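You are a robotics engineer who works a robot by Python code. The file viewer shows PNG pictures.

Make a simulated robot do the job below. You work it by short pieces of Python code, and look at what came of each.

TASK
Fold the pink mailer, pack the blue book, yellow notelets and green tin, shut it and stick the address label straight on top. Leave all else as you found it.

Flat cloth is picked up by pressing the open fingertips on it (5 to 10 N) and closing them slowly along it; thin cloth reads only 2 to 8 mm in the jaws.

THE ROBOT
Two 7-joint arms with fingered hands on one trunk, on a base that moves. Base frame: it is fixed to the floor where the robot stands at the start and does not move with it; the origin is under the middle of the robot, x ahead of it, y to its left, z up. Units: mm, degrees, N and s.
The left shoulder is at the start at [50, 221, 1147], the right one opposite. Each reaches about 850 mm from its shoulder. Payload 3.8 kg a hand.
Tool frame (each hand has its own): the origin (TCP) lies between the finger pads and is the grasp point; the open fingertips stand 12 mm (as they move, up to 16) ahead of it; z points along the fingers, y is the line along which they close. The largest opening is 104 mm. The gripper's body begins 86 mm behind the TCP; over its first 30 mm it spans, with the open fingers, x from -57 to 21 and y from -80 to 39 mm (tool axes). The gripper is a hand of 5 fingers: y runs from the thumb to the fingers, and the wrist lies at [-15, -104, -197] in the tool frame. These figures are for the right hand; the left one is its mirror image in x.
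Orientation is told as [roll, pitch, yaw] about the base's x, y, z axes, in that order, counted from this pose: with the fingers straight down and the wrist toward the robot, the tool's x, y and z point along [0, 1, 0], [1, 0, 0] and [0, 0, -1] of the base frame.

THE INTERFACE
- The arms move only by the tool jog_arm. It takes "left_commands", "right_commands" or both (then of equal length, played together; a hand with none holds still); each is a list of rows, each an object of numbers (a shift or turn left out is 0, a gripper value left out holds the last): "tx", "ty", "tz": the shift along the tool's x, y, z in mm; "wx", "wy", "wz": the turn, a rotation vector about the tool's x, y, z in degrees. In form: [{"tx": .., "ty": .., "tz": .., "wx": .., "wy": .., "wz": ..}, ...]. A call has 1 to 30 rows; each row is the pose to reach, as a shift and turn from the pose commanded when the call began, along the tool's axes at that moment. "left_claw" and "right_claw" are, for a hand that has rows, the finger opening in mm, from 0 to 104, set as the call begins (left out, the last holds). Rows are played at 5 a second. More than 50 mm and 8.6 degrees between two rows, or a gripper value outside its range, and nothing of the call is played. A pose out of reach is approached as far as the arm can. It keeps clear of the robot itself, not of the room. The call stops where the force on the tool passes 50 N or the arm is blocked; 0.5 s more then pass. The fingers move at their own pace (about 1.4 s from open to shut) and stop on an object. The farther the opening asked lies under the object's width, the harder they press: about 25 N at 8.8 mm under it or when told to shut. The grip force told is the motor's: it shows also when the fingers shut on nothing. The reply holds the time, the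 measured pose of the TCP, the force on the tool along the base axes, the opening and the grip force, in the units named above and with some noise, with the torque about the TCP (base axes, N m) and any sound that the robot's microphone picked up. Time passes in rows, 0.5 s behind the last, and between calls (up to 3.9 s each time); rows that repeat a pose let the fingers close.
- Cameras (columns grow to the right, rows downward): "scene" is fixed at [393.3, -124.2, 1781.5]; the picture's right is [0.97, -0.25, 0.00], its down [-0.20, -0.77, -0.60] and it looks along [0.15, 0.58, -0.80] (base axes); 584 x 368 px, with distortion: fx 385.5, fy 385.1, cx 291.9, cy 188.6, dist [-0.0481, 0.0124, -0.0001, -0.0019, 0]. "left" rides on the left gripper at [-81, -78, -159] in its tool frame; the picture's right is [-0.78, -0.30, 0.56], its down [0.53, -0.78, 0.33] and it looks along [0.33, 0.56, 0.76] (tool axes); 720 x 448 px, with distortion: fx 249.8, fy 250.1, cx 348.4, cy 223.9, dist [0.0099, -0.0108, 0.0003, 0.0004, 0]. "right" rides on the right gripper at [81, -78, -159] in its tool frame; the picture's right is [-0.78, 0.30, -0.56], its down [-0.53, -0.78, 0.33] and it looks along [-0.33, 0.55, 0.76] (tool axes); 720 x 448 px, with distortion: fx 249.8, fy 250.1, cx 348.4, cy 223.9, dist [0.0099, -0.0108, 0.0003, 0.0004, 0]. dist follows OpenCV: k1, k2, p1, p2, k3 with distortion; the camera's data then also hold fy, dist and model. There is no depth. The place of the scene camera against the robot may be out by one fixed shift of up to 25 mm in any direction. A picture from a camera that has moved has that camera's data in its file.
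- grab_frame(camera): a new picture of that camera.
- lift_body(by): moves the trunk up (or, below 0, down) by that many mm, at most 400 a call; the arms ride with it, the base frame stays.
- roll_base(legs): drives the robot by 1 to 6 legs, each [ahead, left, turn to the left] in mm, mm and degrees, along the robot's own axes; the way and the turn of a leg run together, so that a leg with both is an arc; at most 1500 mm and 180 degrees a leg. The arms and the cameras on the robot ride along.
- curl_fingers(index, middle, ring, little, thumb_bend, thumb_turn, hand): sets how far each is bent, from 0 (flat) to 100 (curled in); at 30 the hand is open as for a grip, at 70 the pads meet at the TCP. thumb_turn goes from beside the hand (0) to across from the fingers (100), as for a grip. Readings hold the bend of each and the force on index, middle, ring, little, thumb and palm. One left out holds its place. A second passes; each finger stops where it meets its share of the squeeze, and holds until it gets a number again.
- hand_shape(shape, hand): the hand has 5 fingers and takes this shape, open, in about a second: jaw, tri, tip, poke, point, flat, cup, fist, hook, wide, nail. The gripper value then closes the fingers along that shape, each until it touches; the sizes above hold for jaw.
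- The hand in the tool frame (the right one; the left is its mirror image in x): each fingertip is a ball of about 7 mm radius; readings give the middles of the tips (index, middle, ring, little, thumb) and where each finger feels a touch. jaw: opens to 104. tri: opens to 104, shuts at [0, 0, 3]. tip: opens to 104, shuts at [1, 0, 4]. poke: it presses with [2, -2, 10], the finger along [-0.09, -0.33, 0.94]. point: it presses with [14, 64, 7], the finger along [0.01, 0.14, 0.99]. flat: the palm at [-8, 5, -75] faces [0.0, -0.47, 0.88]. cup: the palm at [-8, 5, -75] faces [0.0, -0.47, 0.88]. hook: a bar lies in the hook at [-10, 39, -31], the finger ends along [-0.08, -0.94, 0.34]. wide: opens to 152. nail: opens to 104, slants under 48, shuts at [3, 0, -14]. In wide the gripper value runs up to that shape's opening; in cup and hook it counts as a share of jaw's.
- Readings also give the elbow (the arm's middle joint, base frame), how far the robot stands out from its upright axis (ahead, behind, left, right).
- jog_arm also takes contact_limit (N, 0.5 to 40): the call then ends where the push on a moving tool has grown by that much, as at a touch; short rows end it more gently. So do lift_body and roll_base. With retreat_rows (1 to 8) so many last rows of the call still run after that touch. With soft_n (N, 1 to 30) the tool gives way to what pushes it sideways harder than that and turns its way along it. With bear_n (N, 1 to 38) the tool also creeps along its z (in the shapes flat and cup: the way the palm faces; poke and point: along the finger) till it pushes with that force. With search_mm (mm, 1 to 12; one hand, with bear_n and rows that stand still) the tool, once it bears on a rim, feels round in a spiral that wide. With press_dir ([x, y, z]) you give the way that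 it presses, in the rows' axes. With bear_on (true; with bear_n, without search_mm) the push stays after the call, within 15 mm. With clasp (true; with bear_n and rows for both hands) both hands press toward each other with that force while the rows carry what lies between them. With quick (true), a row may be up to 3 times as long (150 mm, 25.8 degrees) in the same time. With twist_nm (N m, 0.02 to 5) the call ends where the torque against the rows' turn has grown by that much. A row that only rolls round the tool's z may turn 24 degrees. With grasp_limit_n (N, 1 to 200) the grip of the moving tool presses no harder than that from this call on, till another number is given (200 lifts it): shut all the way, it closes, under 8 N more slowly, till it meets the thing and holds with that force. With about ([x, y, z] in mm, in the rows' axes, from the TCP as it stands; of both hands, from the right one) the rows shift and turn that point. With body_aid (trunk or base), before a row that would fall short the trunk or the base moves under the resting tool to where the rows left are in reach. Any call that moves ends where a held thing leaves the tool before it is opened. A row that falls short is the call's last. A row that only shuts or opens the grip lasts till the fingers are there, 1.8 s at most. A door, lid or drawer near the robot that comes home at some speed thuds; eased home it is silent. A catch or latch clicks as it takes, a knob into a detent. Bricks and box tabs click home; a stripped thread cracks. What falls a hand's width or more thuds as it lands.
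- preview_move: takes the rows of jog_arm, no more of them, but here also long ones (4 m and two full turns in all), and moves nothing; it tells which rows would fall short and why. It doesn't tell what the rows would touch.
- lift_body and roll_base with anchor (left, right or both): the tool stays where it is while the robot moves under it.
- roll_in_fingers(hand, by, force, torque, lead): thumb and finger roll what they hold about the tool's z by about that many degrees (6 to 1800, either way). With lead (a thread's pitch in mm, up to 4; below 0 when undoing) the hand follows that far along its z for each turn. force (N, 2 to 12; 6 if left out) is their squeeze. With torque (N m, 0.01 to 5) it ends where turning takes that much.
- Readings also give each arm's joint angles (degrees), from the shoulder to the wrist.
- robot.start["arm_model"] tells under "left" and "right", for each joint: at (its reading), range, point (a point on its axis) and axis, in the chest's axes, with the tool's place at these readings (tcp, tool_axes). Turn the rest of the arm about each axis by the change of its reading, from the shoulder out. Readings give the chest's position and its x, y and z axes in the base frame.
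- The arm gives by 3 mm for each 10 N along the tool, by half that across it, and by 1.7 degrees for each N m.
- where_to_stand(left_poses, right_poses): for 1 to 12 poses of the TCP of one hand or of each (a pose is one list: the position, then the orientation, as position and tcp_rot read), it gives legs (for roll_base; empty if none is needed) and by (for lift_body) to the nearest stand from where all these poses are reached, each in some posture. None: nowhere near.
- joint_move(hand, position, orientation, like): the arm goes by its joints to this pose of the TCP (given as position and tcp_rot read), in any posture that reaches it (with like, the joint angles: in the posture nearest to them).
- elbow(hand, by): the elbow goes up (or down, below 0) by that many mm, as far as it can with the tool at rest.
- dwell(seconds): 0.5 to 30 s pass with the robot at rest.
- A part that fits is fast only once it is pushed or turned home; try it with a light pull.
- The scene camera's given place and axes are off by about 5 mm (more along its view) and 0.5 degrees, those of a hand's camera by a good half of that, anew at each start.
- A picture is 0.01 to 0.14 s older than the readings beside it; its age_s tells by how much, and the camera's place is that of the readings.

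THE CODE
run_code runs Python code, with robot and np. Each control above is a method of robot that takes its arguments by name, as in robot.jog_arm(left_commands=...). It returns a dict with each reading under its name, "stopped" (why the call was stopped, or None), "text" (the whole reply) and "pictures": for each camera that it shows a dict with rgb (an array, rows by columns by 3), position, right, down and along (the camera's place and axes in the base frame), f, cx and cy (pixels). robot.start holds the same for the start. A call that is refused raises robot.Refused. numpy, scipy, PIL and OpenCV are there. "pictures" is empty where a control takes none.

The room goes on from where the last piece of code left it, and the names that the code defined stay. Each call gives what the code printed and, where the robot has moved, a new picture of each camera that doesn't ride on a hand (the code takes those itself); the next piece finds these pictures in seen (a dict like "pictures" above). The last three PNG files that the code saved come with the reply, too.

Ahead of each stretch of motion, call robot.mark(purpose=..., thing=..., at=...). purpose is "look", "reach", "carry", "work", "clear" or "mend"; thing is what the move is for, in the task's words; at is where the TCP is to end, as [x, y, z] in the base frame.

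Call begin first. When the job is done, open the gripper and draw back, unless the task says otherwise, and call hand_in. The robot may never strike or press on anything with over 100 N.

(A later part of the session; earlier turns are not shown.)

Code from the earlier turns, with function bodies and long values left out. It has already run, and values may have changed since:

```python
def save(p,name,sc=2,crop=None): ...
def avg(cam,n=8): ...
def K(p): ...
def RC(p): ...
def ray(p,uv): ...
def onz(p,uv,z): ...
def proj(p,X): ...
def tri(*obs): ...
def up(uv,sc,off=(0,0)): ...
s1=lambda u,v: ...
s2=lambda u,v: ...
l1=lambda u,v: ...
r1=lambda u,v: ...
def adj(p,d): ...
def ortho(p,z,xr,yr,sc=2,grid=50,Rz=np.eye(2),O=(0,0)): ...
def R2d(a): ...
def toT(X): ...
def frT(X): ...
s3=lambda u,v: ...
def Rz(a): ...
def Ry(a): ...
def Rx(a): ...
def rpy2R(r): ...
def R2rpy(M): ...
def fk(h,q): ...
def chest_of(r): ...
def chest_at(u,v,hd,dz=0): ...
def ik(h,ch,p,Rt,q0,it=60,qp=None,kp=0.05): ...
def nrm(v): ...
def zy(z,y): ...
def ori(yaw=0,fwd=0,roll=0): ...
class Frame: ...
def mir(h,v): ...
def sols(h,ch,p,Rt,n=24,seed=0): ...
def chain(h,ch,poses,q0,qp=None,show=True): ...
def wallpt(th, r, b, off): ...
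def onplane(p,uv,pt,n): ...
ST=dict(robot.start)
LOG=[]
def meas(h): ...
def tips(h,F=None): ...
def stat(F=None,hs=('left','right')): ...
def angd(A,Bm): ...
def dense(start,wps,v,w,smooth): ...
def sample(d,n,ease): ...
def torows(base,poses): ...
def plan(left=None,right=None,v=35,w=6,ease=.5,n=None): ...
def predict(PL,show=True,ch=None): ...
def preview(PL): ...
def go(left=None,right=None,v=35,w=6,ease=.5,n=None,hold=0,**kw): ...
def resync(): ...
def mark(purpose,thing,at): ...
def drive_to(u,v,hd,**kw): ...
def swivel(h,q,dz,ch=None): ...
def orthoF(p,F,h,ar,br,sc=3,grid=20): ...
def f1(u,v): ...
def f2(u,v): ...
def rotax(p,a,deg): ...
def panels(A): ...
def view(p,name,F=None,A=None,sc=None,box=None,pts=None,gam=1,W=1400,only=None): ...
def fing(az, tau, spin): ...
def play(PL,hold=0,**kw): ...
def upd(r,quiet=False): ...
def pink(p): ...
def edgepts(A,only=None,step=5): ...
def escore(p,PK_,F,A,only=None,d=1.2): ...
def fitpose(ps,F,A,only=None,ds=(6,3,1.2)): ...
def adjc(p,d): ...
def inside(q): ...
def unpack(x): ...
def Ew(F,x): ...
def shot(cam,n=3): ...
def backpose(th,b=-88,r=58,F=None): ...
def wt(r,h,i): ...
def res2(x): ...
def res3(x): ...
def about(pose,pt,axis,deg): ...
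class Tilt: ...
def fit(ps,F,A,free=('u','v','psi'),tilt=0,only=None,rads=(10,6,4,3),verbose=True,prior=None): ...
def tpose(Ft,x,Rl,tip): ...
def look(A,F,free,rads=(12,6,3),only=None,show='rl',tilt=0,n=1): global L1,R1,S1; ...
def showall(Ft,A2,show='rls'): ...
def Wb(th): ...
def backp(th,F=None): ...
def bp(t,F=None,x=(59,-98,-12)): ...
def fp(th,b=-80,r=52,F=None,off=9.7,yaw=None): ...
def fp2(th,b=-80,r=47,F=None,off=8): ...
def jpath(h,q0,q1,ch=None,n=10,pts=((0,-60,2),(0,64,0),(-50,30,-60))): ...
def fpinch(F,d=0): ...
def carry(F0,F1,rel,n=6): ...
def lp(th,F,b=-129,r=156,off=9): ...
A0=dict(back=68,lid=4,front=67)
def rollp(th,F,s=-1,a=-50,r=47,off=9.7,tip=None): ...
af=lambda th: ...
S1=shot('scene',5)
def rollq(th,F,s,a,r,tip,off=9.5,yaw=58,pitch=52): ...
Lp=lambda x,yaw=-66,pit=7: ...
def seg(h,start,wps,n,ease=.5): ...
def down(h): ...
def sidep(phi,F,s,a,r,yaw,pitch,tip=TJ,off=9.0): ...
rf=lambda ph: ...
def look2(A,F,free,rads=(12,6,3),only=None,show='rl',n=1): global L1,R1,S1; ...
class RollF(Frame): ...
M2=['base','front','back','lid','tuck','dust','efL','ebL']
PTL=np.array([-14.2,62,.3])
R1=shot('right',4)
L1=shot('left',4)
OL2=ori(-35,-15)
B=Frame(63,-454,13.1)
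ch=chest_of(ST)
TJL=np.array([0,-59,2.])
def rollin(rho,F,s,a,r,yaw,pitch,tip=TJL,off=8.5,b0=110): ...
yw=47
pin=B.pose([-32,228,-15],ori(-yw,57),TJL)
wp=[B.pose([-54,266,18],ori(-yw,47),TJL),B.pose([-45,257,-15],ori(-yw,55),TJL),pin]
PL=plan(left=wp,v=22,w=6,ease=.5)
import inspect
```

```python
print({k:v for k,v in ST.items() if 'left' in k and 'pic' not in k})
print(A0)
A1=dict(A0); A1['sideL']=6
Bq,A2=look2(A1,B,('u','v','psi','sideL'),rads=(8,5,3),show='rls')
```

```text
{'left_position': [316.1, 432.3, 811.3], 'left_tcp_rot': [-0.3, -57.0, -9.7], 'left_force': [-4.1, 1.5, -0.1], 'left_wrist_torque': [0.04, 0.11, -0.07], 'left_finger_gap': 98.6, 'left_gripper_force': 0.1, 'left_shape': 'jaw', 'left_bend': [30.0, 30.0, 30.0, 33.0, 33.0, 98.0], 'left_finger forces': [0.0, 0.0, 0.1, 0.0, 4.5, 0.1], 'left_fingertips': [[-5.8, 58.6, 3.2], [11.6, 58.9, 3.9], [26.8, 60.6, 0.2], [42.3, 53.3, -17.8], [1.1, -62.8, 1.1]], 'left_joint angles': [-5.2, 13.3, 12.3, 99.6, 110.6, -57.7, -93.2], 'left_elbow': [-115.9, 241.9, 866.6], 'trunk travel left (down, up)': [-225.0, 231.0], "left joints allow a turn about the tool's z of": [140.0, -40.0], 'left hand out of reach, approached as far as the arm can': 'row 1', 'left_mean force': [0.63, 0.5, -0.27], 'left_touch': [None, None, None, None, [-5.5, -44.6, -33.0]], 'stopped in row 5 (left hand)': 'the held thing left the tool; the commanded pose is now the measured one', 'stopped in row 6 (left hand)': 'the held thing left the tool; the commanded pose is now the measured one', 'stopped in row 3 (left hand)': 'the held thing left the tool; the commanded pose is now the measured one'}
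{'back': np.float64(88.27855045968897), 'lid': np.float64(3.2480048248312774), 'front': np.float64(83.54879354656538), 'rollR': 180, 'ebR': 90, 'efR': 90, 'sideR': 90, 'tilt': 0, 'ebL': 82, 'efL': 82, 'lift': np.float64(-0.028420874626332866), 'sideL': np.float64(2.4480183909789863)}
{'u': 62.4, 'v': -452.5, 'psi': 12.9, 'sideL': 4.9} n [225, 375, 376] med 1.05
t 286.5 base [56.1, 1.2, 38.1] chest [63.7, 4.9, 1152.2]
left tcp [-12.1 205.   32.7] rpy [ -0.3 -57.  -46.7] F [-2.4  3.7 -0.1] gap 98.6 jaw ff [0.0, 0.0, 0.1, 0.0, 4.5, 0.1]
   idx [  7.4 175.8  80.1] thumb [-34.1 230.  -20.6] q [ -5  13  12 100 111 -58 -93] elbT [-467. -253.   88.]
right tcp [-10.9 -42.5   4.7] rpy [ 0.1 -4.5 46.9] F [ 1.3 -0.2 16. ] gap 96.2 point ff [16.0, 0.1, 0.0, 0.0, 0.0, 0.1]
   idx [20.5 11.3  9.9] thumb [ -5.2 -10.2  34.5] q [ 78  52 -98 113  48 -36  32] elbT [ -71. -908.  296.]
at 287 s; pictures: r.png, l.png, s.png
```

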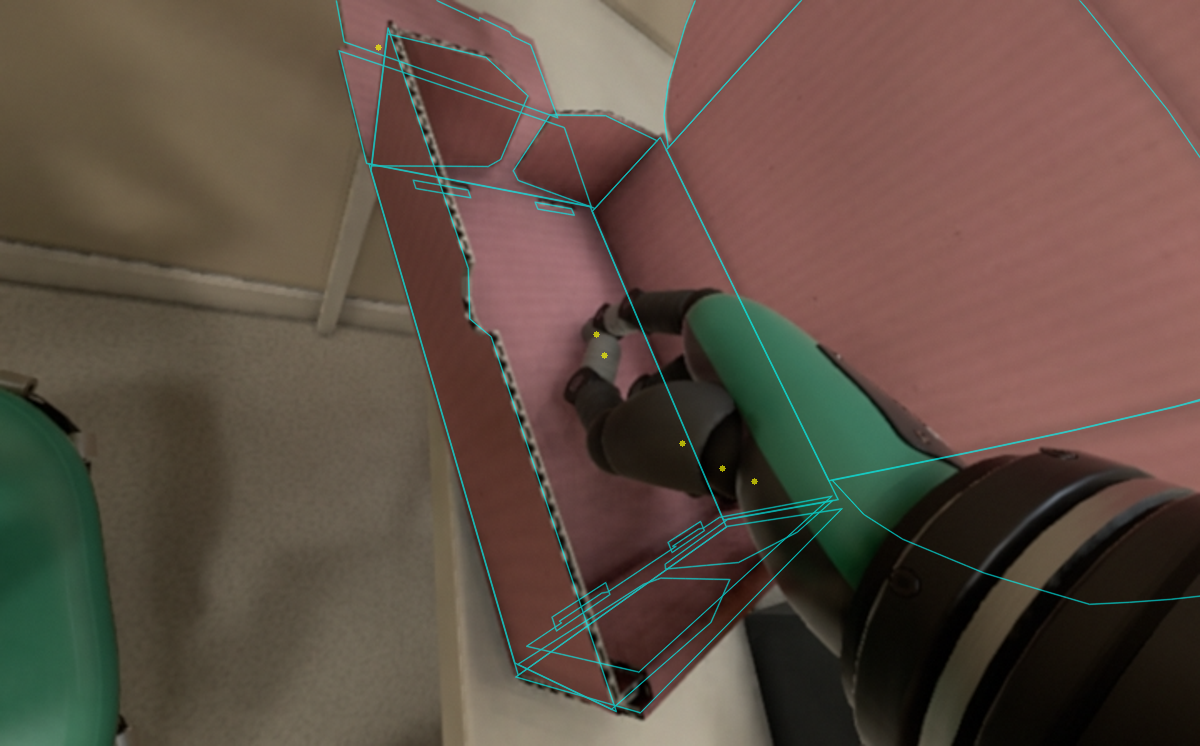

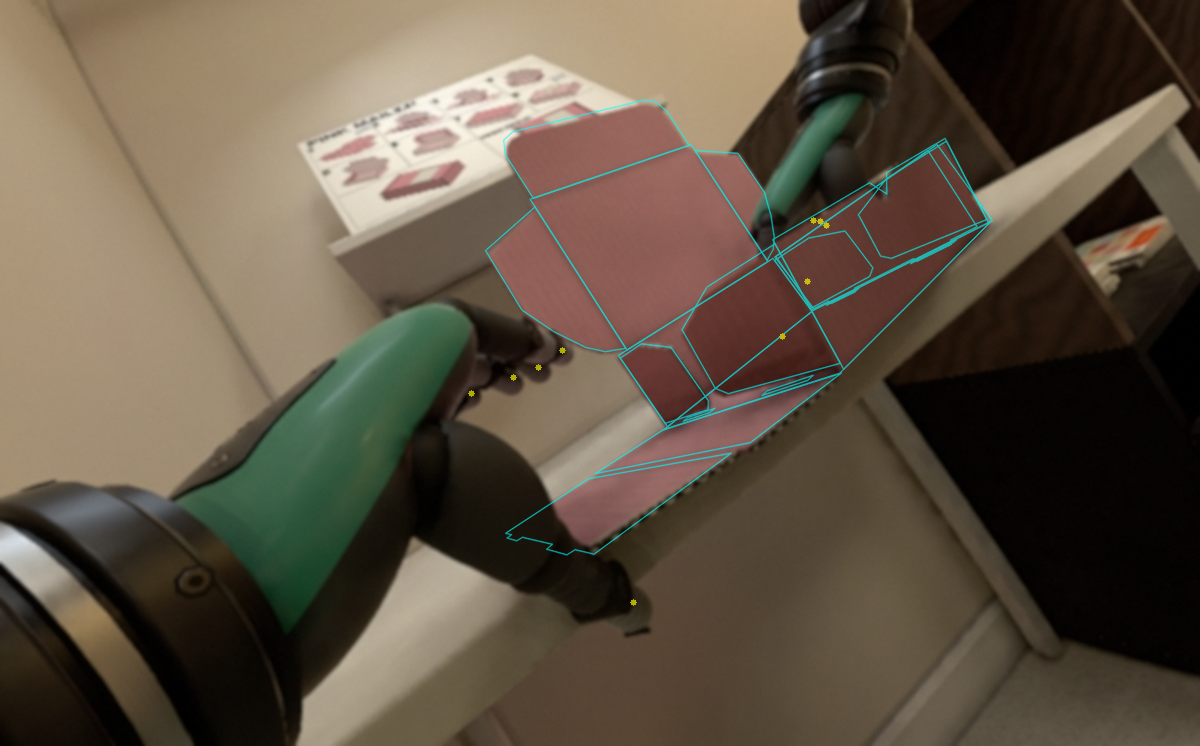

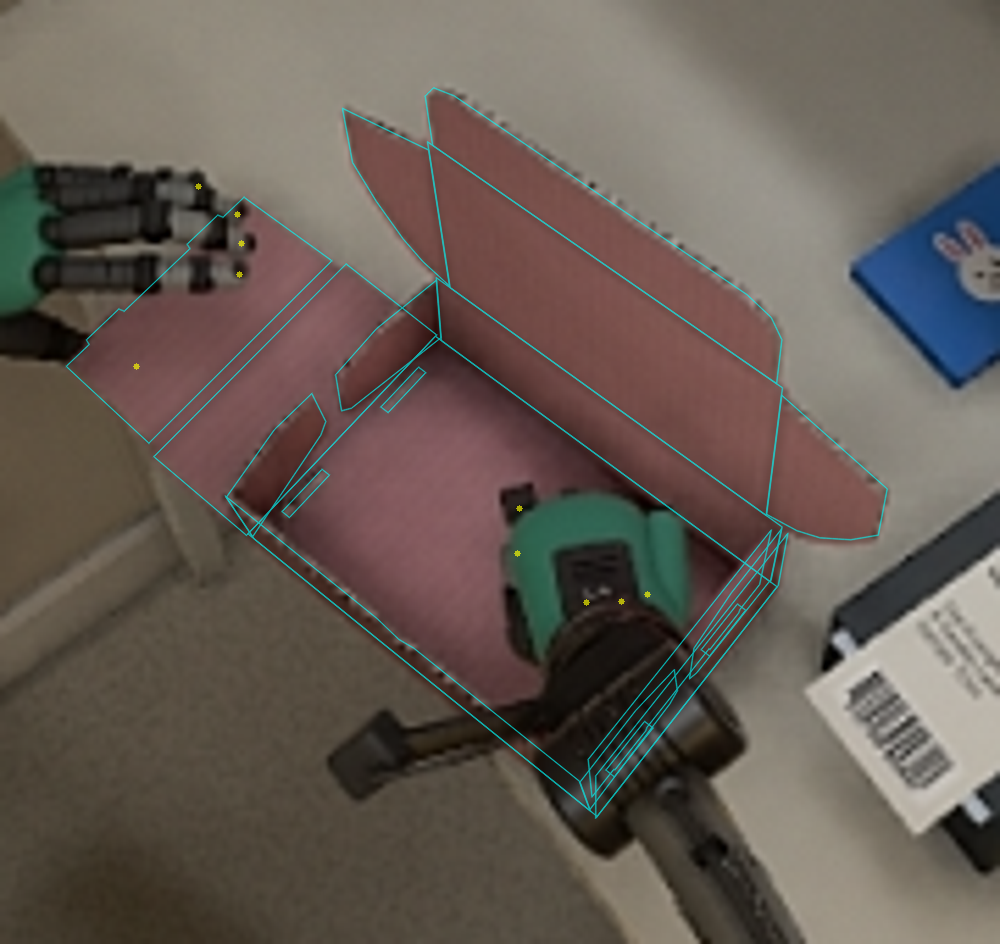

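```python
B=Bq
p,Rm=meas('left')
print('touch',B.inv(p+Rm@np.array(ST['left_touch'][4])).round(1))
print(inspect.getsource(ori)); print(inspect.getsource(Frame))
# thumb shaft in tool frame ~ from tip (0,-60,2) to (-3,-55,-40)
for ph in (0,15,30,45,60,75,90):
    for yaw,pitch in ((50,55),):
        P,Rr=sidep(ph,B,1,-28,116,yaw,pitch,TJL)
        t=np.radians(ph)
        out=[]
        for x in ([0,-59,2],[-5.5,-44.6,-33],[0,-52,-15],[-6,59,3],[0,0,-75]):
            X=B.inv(P+Rr@np.array(x,float)); r=(X[1]-110)*np.cos(t)+(X[2]-1.5)*np.sin(t); nn=-(X[1]-110)*np.sin(t)+(X[2]-1.5)*np.cos(t)
            out.append((round(X[0]),round(r),round(nn)))
        print(ph,out)
for e in LOG[-12:]: print(e if not isinstance(e,dict) else {k:e[k] for k in list(e)[:3]})
```

```text
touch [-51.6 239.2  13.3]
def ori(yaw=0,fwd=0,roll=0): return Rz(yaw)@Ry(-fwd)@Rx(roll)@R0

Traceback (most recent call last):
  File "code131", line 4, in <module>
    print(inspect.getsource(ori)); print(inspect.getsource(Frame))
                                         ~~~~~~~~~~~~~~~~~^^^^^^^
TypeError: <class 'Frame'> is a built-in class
at 287 s; pictures: none, as the robot has not moved
```

```python
for ph in (0,15,30,45,60,75,90):
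    for yaw,pitch in ((50,55),):
        P,Rr=sidep(ph,B,1,-28,116,yaw,pitch,TJL)
        t=np.radians(ph)
        out=[]
        for x in ([0,-59,2],[-5.5,-44.6,-33],[0,-52,-15],[-6,59,3],[0,0,-75]):
            X=B.inv(P+Rr@np.array(x,float)); r=(X[1]-110)*np.cos(t)+(X[2]-1.5)*np.sin(t); nn=-(X[1]-110)*np.sin(t)+(X[2]-1.5)*np.cos(t)
            out.append((round(X[0]),round(r),round(nn)))
        print(ph,out)
print(len(LOG), type(LOG[-1]))
```

```text
0 [(-28, 116, -9), (-45, 128, 23), (-34, 124, 6), (11, 60, 87), (-47, 138, 83)]
15 [(-28, 116, -9), (-45, 136, 19), (-34, 127, 4), (11, 86, 98), (-47, 162, 75)]
30 [(-28, 116, -9), (-45, 142, 13), (-34, 130, 1), (11, 115, 102), (-47, 182, 60)]
45 [(-28, 116, -9), (-45, 147, 5), (-34, 132, -3), (11, 144, 99), (-47, 197, 41)]
60 [(-28, 116, -9), (-45, 150, -4), (-34, 133, -8), (11, 171, 88), (-47, 207, 18)]
75 [(-28, 116, -9), (-45, 150, -12), (-34, 133, -12), (11, 194, 70), (-47, 211, -7)]
90 [(-28, 116, -9), (-45, 148, -21), (-34, 131, -17), (11, 212, 47), (-47, 208, -31)]
123 <class 'dict'>
at 287 s; pictures: none, as the robot has not moved
```

```python
JT=np.array([[-6,59,3],[11,59,4],[27,60,0],[43,57,-19],[0,-60,2],[-6,68,-30],[43,62,-45],[58,40,-80],[-24,40,-80],[58,-60,-120]],float)
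W1=[sidep(ph,B,1,-28,r,50,55,TJL) for ph,r in ((0,120),(12,119),(25,118),(40,117),(55,116),(70,116),(82,116))]
W2=[rollin(rho,B,1,a,r,y,pp) for rho,a,r,y,pp in ((10,-27,44,52,54),(30,-26,43,54,52),(55,-25,42,55,50),(80,-25,42,55,50),(100,-25,42,55,50),(115,-25,42,55,50))]
for P,Rr in W1+W2:
    X=B.inv(P+JT@Rr.T); print(X[4].round(),X[0].round(),X[3].round(),'amax',X[:,0].max().round())
PL=plan(left=W1+W2,v=12,w=6,ease=.5); predict(PL)
p,Rm=meas('right')
for x in ([14,70,-20],[14,70,-50],[14,55,-80],[24,39,-100],[24,20,-129],[-58,39,-100]): print(x,B.inv(p+Rm@np.array(x,float)).round())
```

```text
[-28. 230.  -8.] [ 11. 174.  89.] [ 37. 220. 100.] amax 37.0
[-28. 229.  17.] [ 11. 172. 114.] [ 37. 218. 125.] amax 37.0
[-28. 221.  42.] [ 11. 164. 139.] [ 37. 211. 150.] amax 37.0
[-28. 206.  69.] [ 11. 149. 166.] [ 37. 195. 177.] amax 37.0
[-28. 184.  91.] [ 11. 128. 187.] [ 37. 174. 198.] amax 37.0
[-28. 159. 107.] [ 11. 102. 204.] [ 37. 148. 214.] amax 37.0
[-28. 135. 114.] [ 11.  79. 211.] [ 37. 125. 222.] amax 37.0
[-27. 111. 116.] [ 11.  51. 212.] [ 38.  96. 223.] amax 38.0
[-26.  95. 112.] [ 12.  31. 206.] [ 41.  75. 218.] amax 41.0
[-25.  78. 101.] [ 14.  11. 192.] [ 44.  54. 205.] amax 44.0
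[-25.  66.  85.] [ 14.  -1. 176.] [ 44.  42. 188.] amax 44.0
[-25.  62.  70.] [ 14.  -4. 160.] [ 44.  39. 173.] amax 44.0
[-25.  63.  58.] [ 14.  -4. 148.] [ 44.  39. 161.] amax 44.0
pred left 25 rows; err 0.0 q [  5  18 -14 115  81 -40 -60] elb [-422. -235.   87.] elb v -243.0 -217.0 wr v max -109.0 wr [-101. -264.  152.]
[14, 70, -20] [26. 17. 30.]
[14, 70, -50] [24. 15. 60.]
[14, 55, -80] [12.  2. 89.]
[24, 39, -100] [ -7.  -4. 107.]
[24, 20, -129] [-22. -19. 135.]
[-58, 39, -100] [ 53. -60. 107.]
at 287 s; pictures: none, as the robot has not moved
```

```python
mark('work','pink mailer left side wall',W1[-1][0])
r=go(left=W1,v=14,w=6,ease=.5)
print(r['stopped'])
A1=dict(A0); A1['sideL']=72; A1['rollL']=15
Bq,A2=look2(A1,B,('u','v','psi','sideL','rollL'),rads=(12,6,3),show='rls')
print(ST['left_touch'])
```

```text
left off 1.7 mm 0.2 deg, force 1.7
None
{'u': 62.6, 'v': -452.3, 'psi': 12.6, 'sideL': 76.1, 'rollL': 13.7} n [208, 246, 338] med 1.12
t 289.8 base [56.1, 1.1, 38.0] chest [64.9, 3.5, 1152.0]
left tcp [ -9.3 110.6 163.3] rpy [  0.2 -55.1 -49.8] F [ 0.6  1.3 -1. ] gap 94.1 jaw ff [0.0, 0.0, 0.0, 0.0, 0.9, 0.0]
   idx [  9.6  79.2 209.5] thumb [-31.  134.8 115.9] q [ -1  21   0 123  90 -42 -59] elbT [-450. -220.   94.]
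right tcp [-11.7 -43.7   4.8] rpy [ 0.2 -4.4 47.2] F [-0.2 -0.1 15.2] gap 0.0 point ff [15.7, 0.0, 0.1, 0.0, 0.1, 0.0]
   idx [20.9 12.   9.6] thumb [ -6.1 -11.4  34.6] q [ 78  52 -98 113  48 -36  32] elbT [ -76. -909.  295.]
[None, None, None, None, [-5.6, -52.9, 6.1]]
at 290 s; pictures: scene, r.png, l.png, s.png
```

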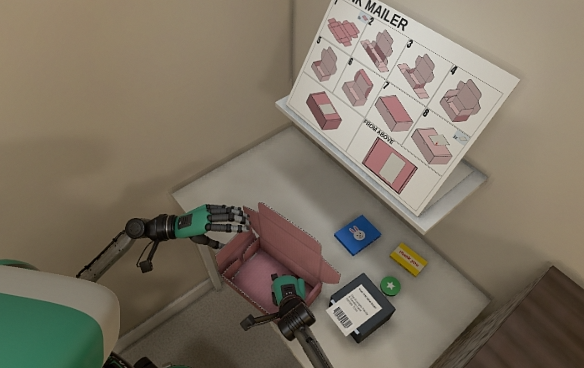

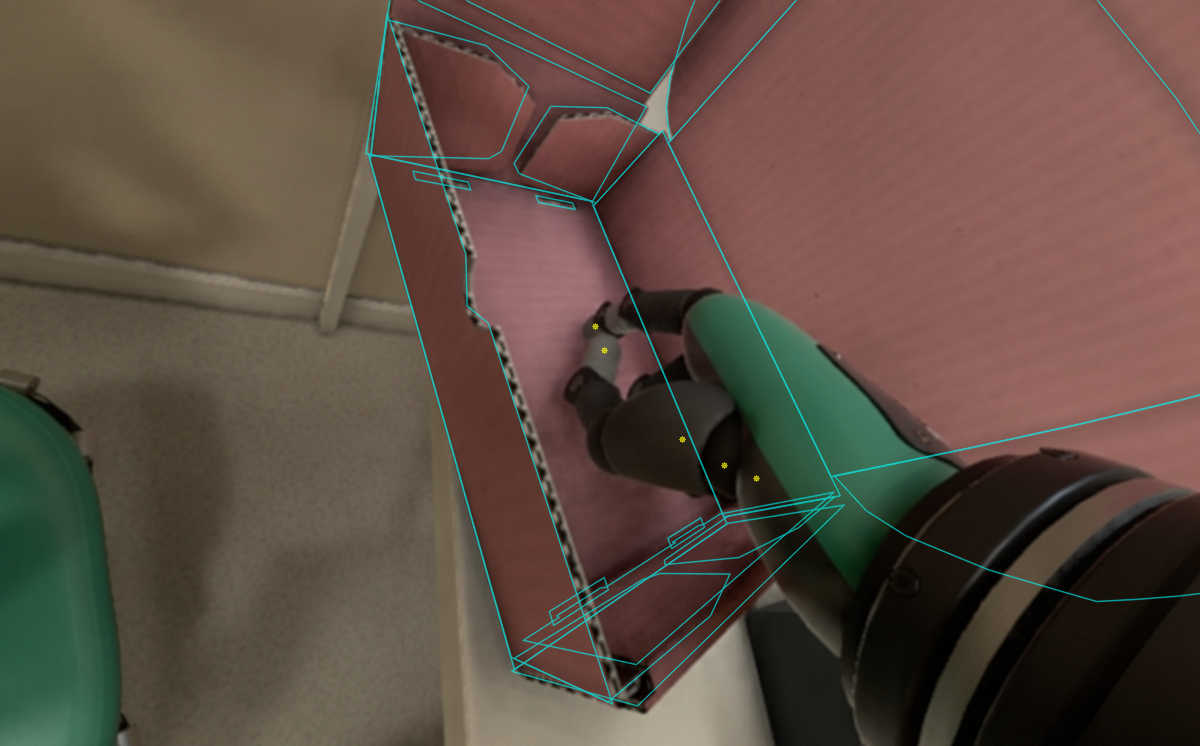

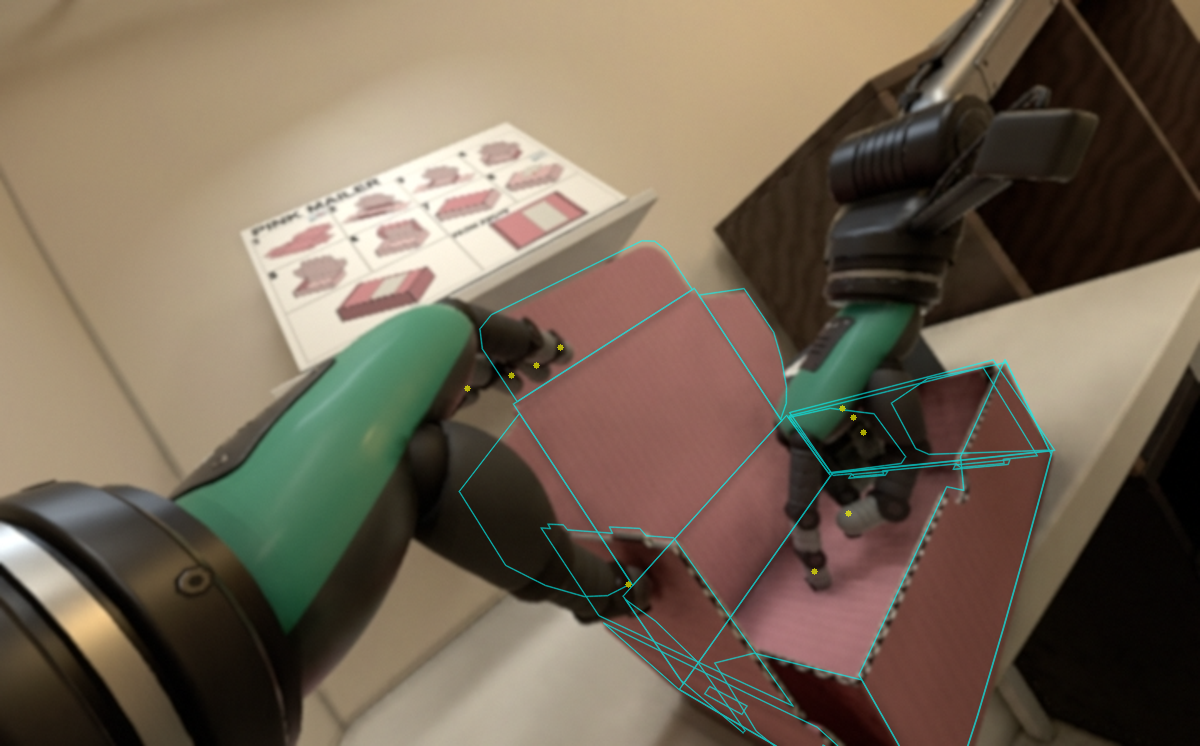

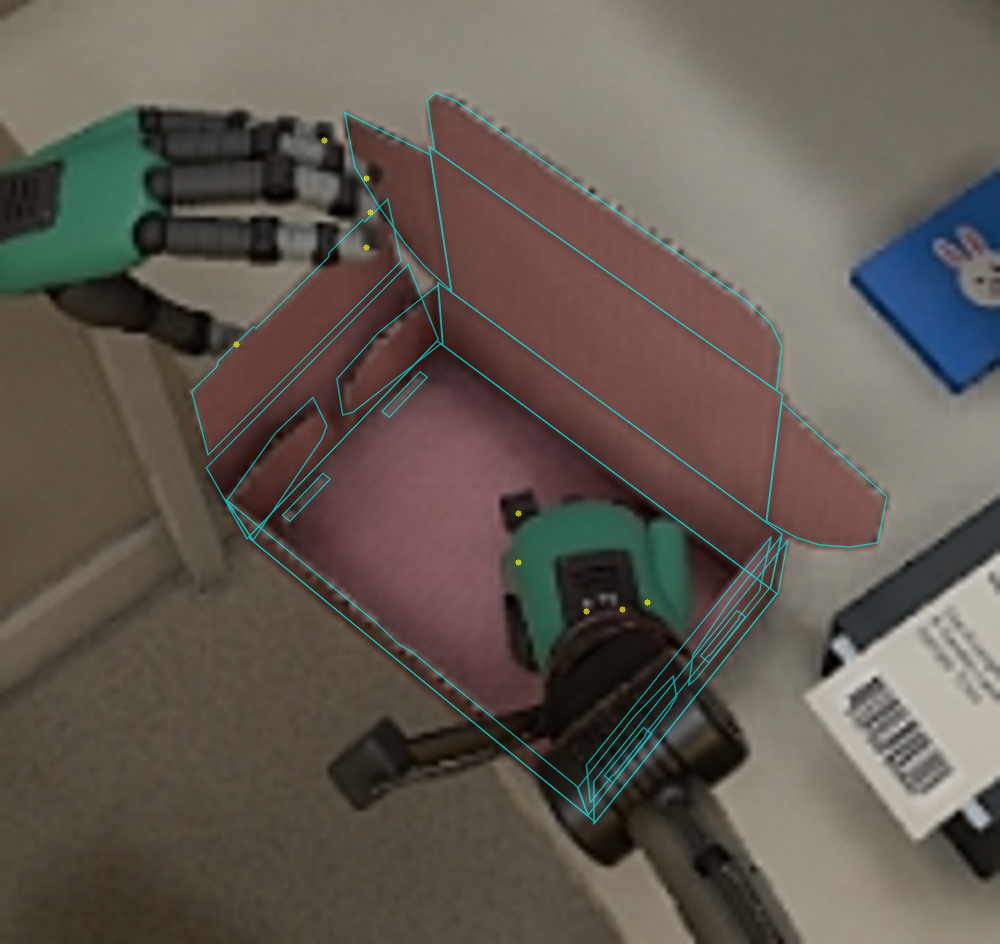

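```python
mark('work','pink mailer left inner wall',W2[-1][0])
r=go(left=W2,v=12,w=6,ease=.5,hold=2)
print(r['stopped'])
A1=dict(A0); A1['sideL']=85; A1['rollL']=118
Bq,A2=look2(A1,B,('u','v','psi','sideL','rollL'),rads=(12,6,3),show='rls')
print(ST['left_touch'])
```

```text
left off 3.2 mm 0.3 deg, force 2.8
None
{'u': 63.3, 'v': -450.1, 'psi': 12.6, 'sideL': 92.0, 'rollL': 127.2} n [250, 224, 378] med 1.37
t 292.9 base [56.2, 1.1, 38.0] chest [64.8, 3.3, 1152.0]
left tcp [ -8.3  29.4 103.7] rpy [  0.1 -49.8 -54.9] F [-0.   0.3  2.8] gap 92.8 jaw ff [0.0, 0.0, 0.1, 0.0, 2.3, 0.1]
   idx [ 10.1  -6.9 146.4] thumb [-27.4  55.7  63.4] q [  5  19 -14 115  82 -40 -60] elbT [-421. -232.   88.]
right tcp [-13.  -45.7   4.8] rpy [ 0.2 -4.4 47.2] F [ 1.1  0.7 15.9] gap 0.0 point ff [15.5, 0.0, 0.0, 0.1, 0.1, 0.0]
   idx [19.6 10.   9.6] thumb [ -7.4 -13.4  34.6] q [ 78  52 -98 113  48 -36  32] elbT [ -76. -909.  295.]
[None, None, None, None, [4.0, -57.0, 9.4]]
at 293 s; pictures: scene, r.png, l.png, s.png
```

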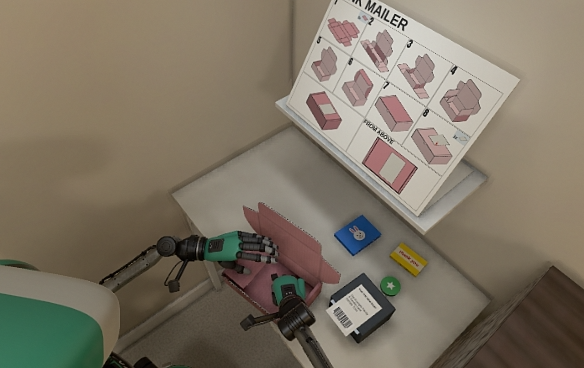

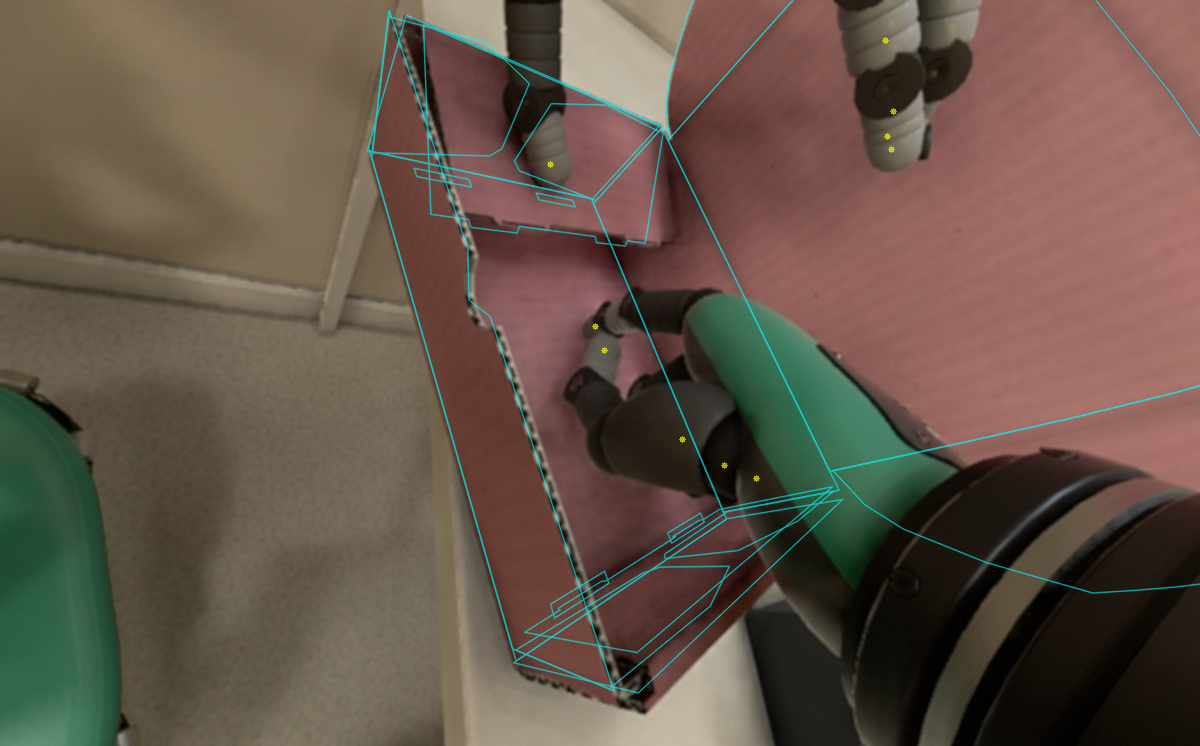

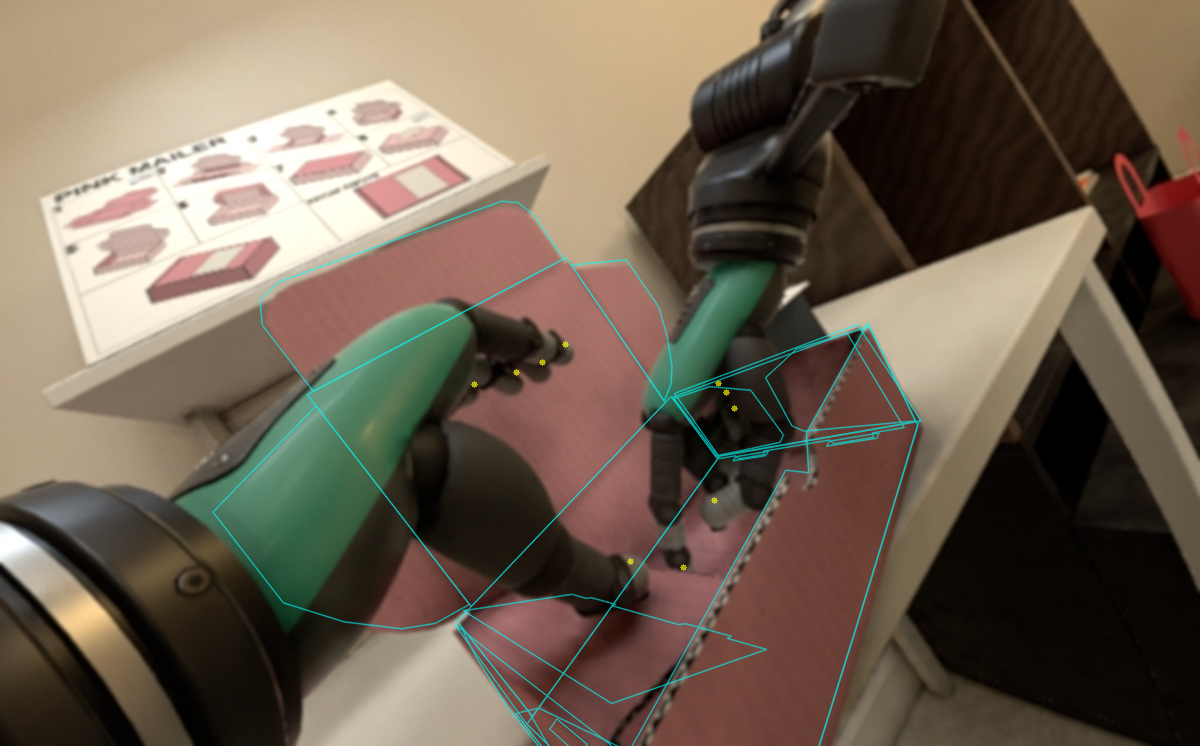

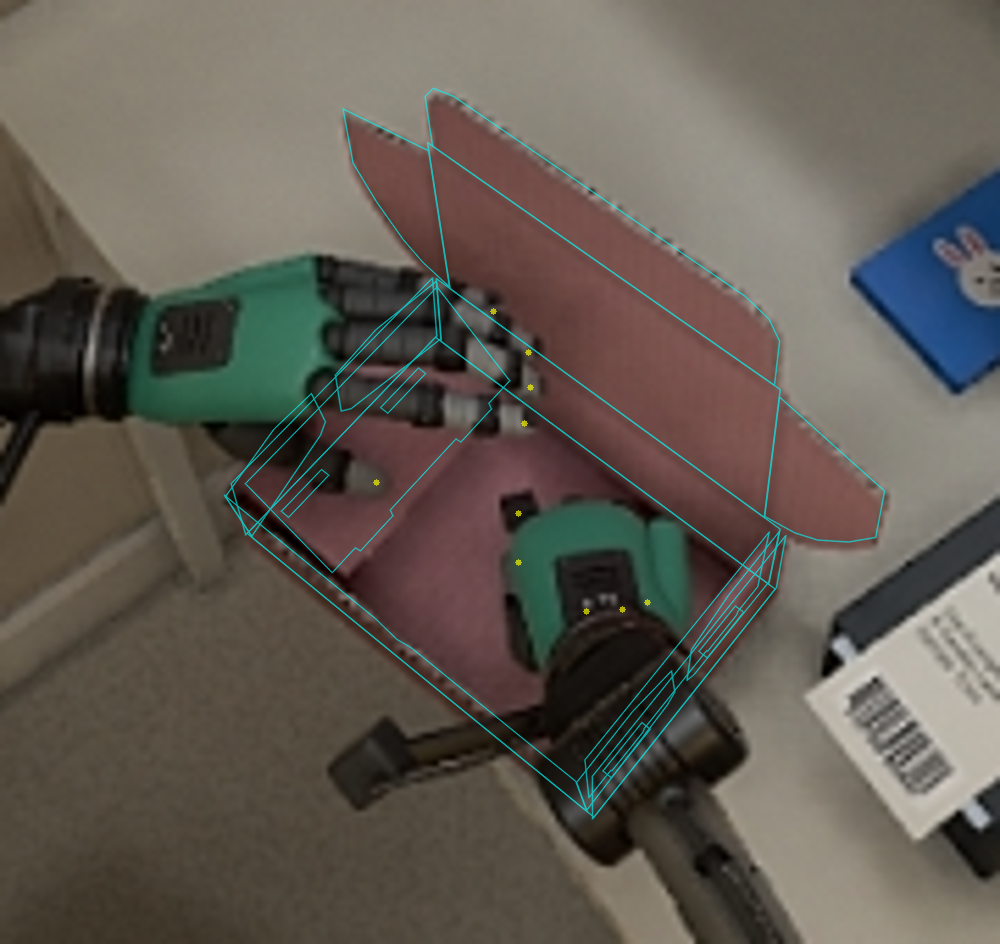

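```python
print(ST['left_fingertips'])
B=Frame(62.8,-451.8,12.7)
TL=np.array([0,-57,2.])
W3=[B.pose(x,ori(y,pp),TL) for x,y,pp in (((-27,78,88),-55,51),((-28,112,98),-56,52),((-28,144,86),-57,54),((-28,155,62),-58,55),((-28,146,38),-60,55),((-28,134,42),-60,55),((-28,126,46),-61,55),((-28,120,48),-62,55))]
PL=plan(left=W3,v=16,w=6,ease=.5); predict(PL)
mark('work','pink mailer left side wall',W3[-1][0])
r=play(PL)
print(r['stopped'])
A1=dict(A0); A1['sideL']=88; A1['rollL']=58
Bq,A2=look2(A1,B,('u','v','psi','sideL','rollL'),rads=(12,6,3),show='rls')
print(ST['left_touch'],ST['left_fingertips'])
```

```text
[[-5.8, 58.6, 3.2], [11.6, 58.9, 3.9], [26.8, 60.6, 0.2], [42.4, 55.7, -17.6], [-0.5, -51.8, 1.2]]
pred left 12 rows; err 0.0 q [  4  20  -4 107 105 -54 -79] elb [-429. -224.   91.] elb v -230.0 -208.0 wr v max -161.0 wr [-104. -187.  124.]
  left off 7.5 mm 1.7 deg, force 14.0
None
{'u': 75.8, 'v': -460.2, 'psi': 18.4, 'sideL': 57.2, 'rollL': 112.7} n [138, 251, 246] med 1.25
t 296.1 base [56.2, 1.1, 38.0] chest [63.3, 4.7, 1153.4]
left tcp [-15.3 112.9  96. ] rpy [  1.5 -53.5 -69. ] F [-1.3 11.3  8.1] gap 95.9 jaw ff [0.0, 0.1, 0.1, 0.0, 62.9, 0.1]
   idx [ -7.2  75.8 141.1] thumb [-27.6 146.8  46.9] q [  4  21  -3 108 103 -55 -77] elbT [-429. -217.   92.]
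right tcp [-25.8 -34.    4.7] rpy [-0.1 -4.6 41. ] F [ 3.7 -7.6 18.1] gap 96.1 point ff [17.9, 0.1, 0.1, 0.0, 0.0, 0.1]
   idx [13.2 13.1  8. ] thumb [-17.   -2.5  34.5] q [ 78  52 -98 113  47 -36  32] elbT [ -73. -907.  294.]
[None, None, None, None, [1.5, -66.6, 4.5]] [[-5.8, 58.6, 3.2], [11.6, 58.9, 3.9], [26.8, 60.6, 0.2], [43.2, 56.3, -19.0], [0.7, -60.9, 0.3]]
at 296 s; pictures: scene, r.png, l.png, s.png
```

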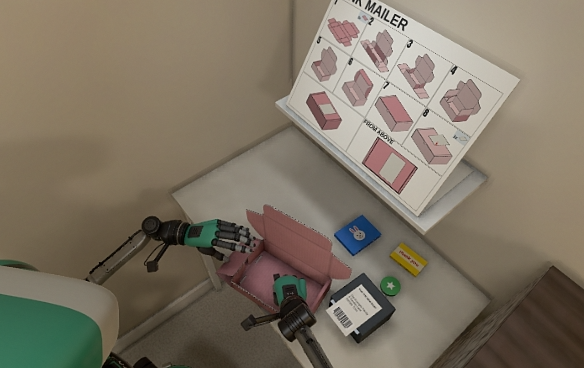

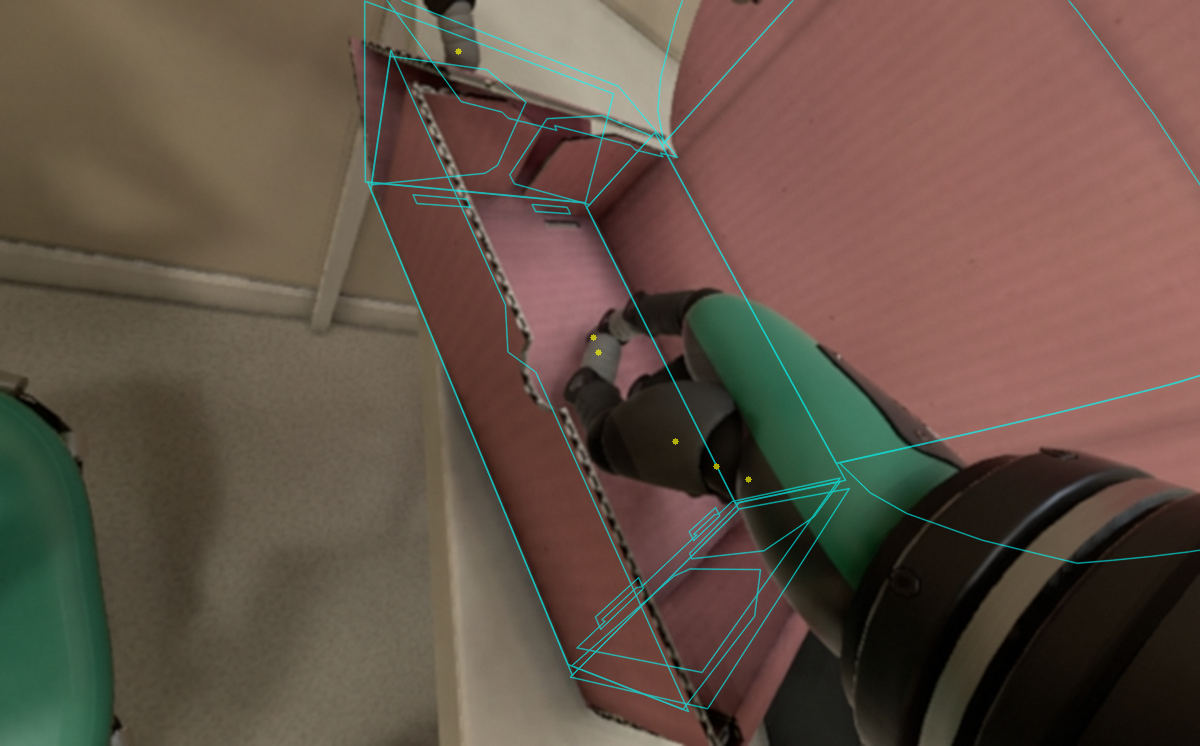

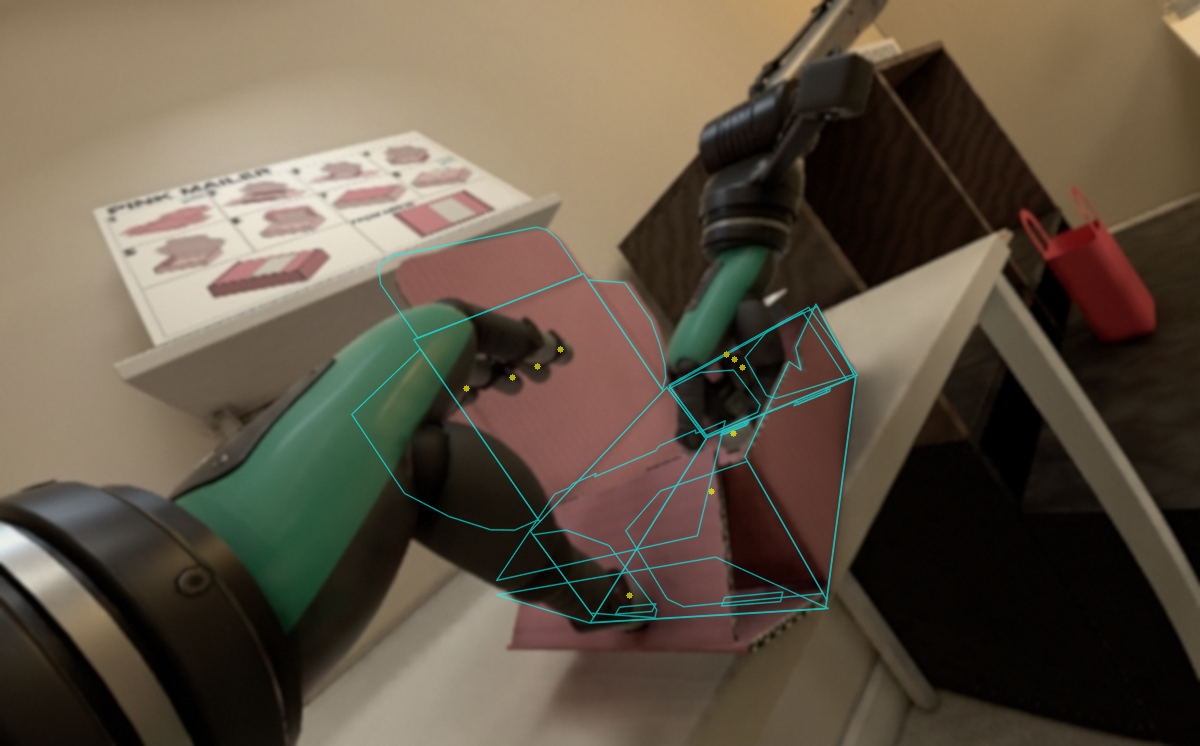

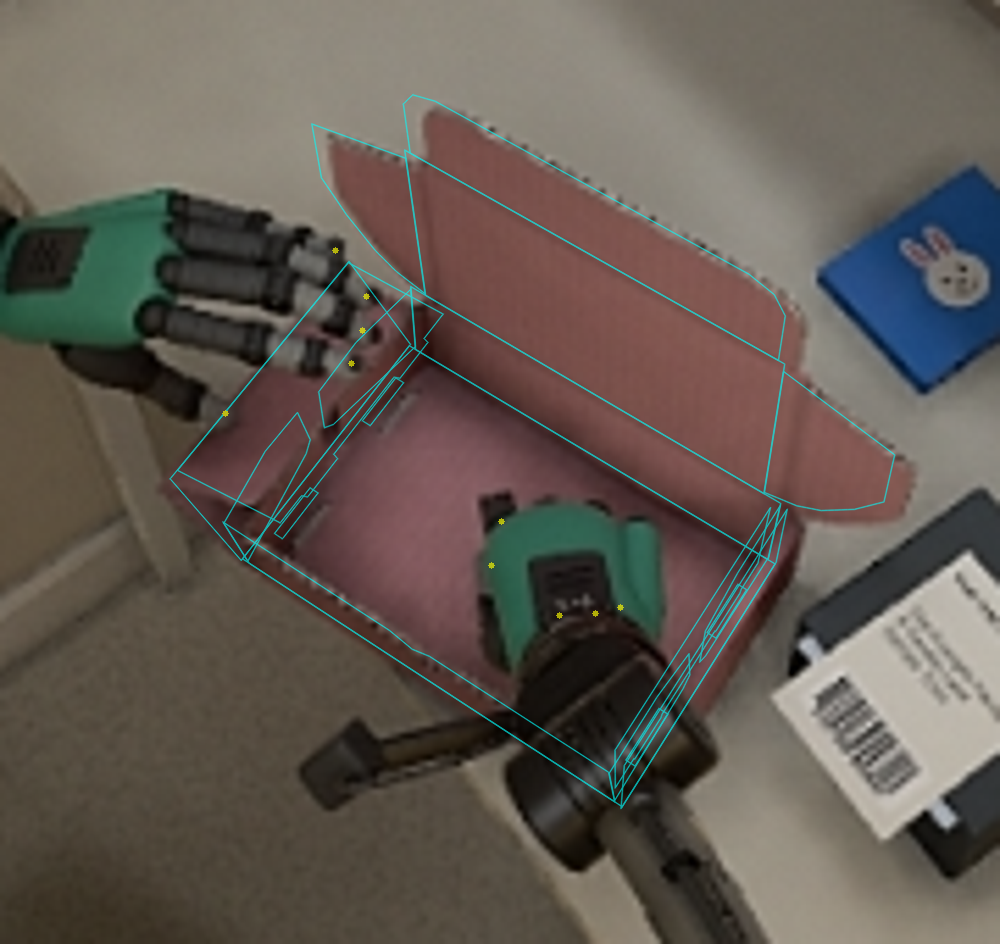

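```python
A1=dict(A0); A1['sideL']=38; A1['rollL']=115
Fq,A2,Ft=fit([R1,L1,S1],Frame(78,-472,18),A1,('u','v','psi'),rads=(20,12,6,3),only=('lid','tuck','dust','back','front','sideR'))
Fq2,A3,Ft2=fit([R1,L1,S1],Fq,A1,('sideL','rollL'),rads=(16,10,6,3),only=('sideL','rollL','innerL','stripL'))
print(list(panels(A1).keys()))
stat(Fq)
pt=np.r_[tips('right'),tips('left')]
view(R1,'r.png',Ft2,A3,pts=pt,W=1200,box=(160,0,460,180))
view(L1,'l.png',Ft2,A3,pts=pt,W=1200,box=(260,200,560,420))
view(R1,'s.png',W=1200,box=(160,0,460,180),gam=.7)
```

```text
{'u': 81.2, 'v': -472.4, 'psi': 18.7} n [112, 195, 199] med 1.24
{'sideL': 24.6, 'rollL': 115.0} n [32, 29, 33] med 1.16
['base', 'front', 'back', 'lid', 'tuck', 'efL', 'ebL', 'dustL', 'sideL', 'inL', 'slotL-51', 'slotL22', 'efR', 'ebR', 'dustR', 'sideR', 'inR', 'slotR-51', 'slotR22']
t 296.1 base [56.2, 1.1, 38.0] chest [63.3, 4.7, 1153.4]
left tcp [-15.8 126.3  96. ] rpy [  1.5 -53.5 -69.3] F [-1.2 11.3  8.1] gap 95.9 jaw ff [0.0, 0.1, 0.1, 0.0, 62.9, 0.1]
   idx [ -7.9  89.1 141.1] thumb [-27.8 160.2  46.9] q [  4  21  -3 108 103 -55 -77] elbT [-429. -217.   92.]
right tcp [-27.3 -20.5   4.7] rpy [-0.1 -4.6 40.7] F [ 3.7 -7.6 18.1] gap 96.1 point ff [17.9, 0.1, 0.1, 0.0, 0.0, 0.1]
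   idx [12.  26.3  8. ] thumb [-18.2  10.9  34.5] q [ 78  52 -98 113  47 -36  32] elbT [ -73. -907.  294.]
at 296 s; pictures: r.png, l.png, s.png
```

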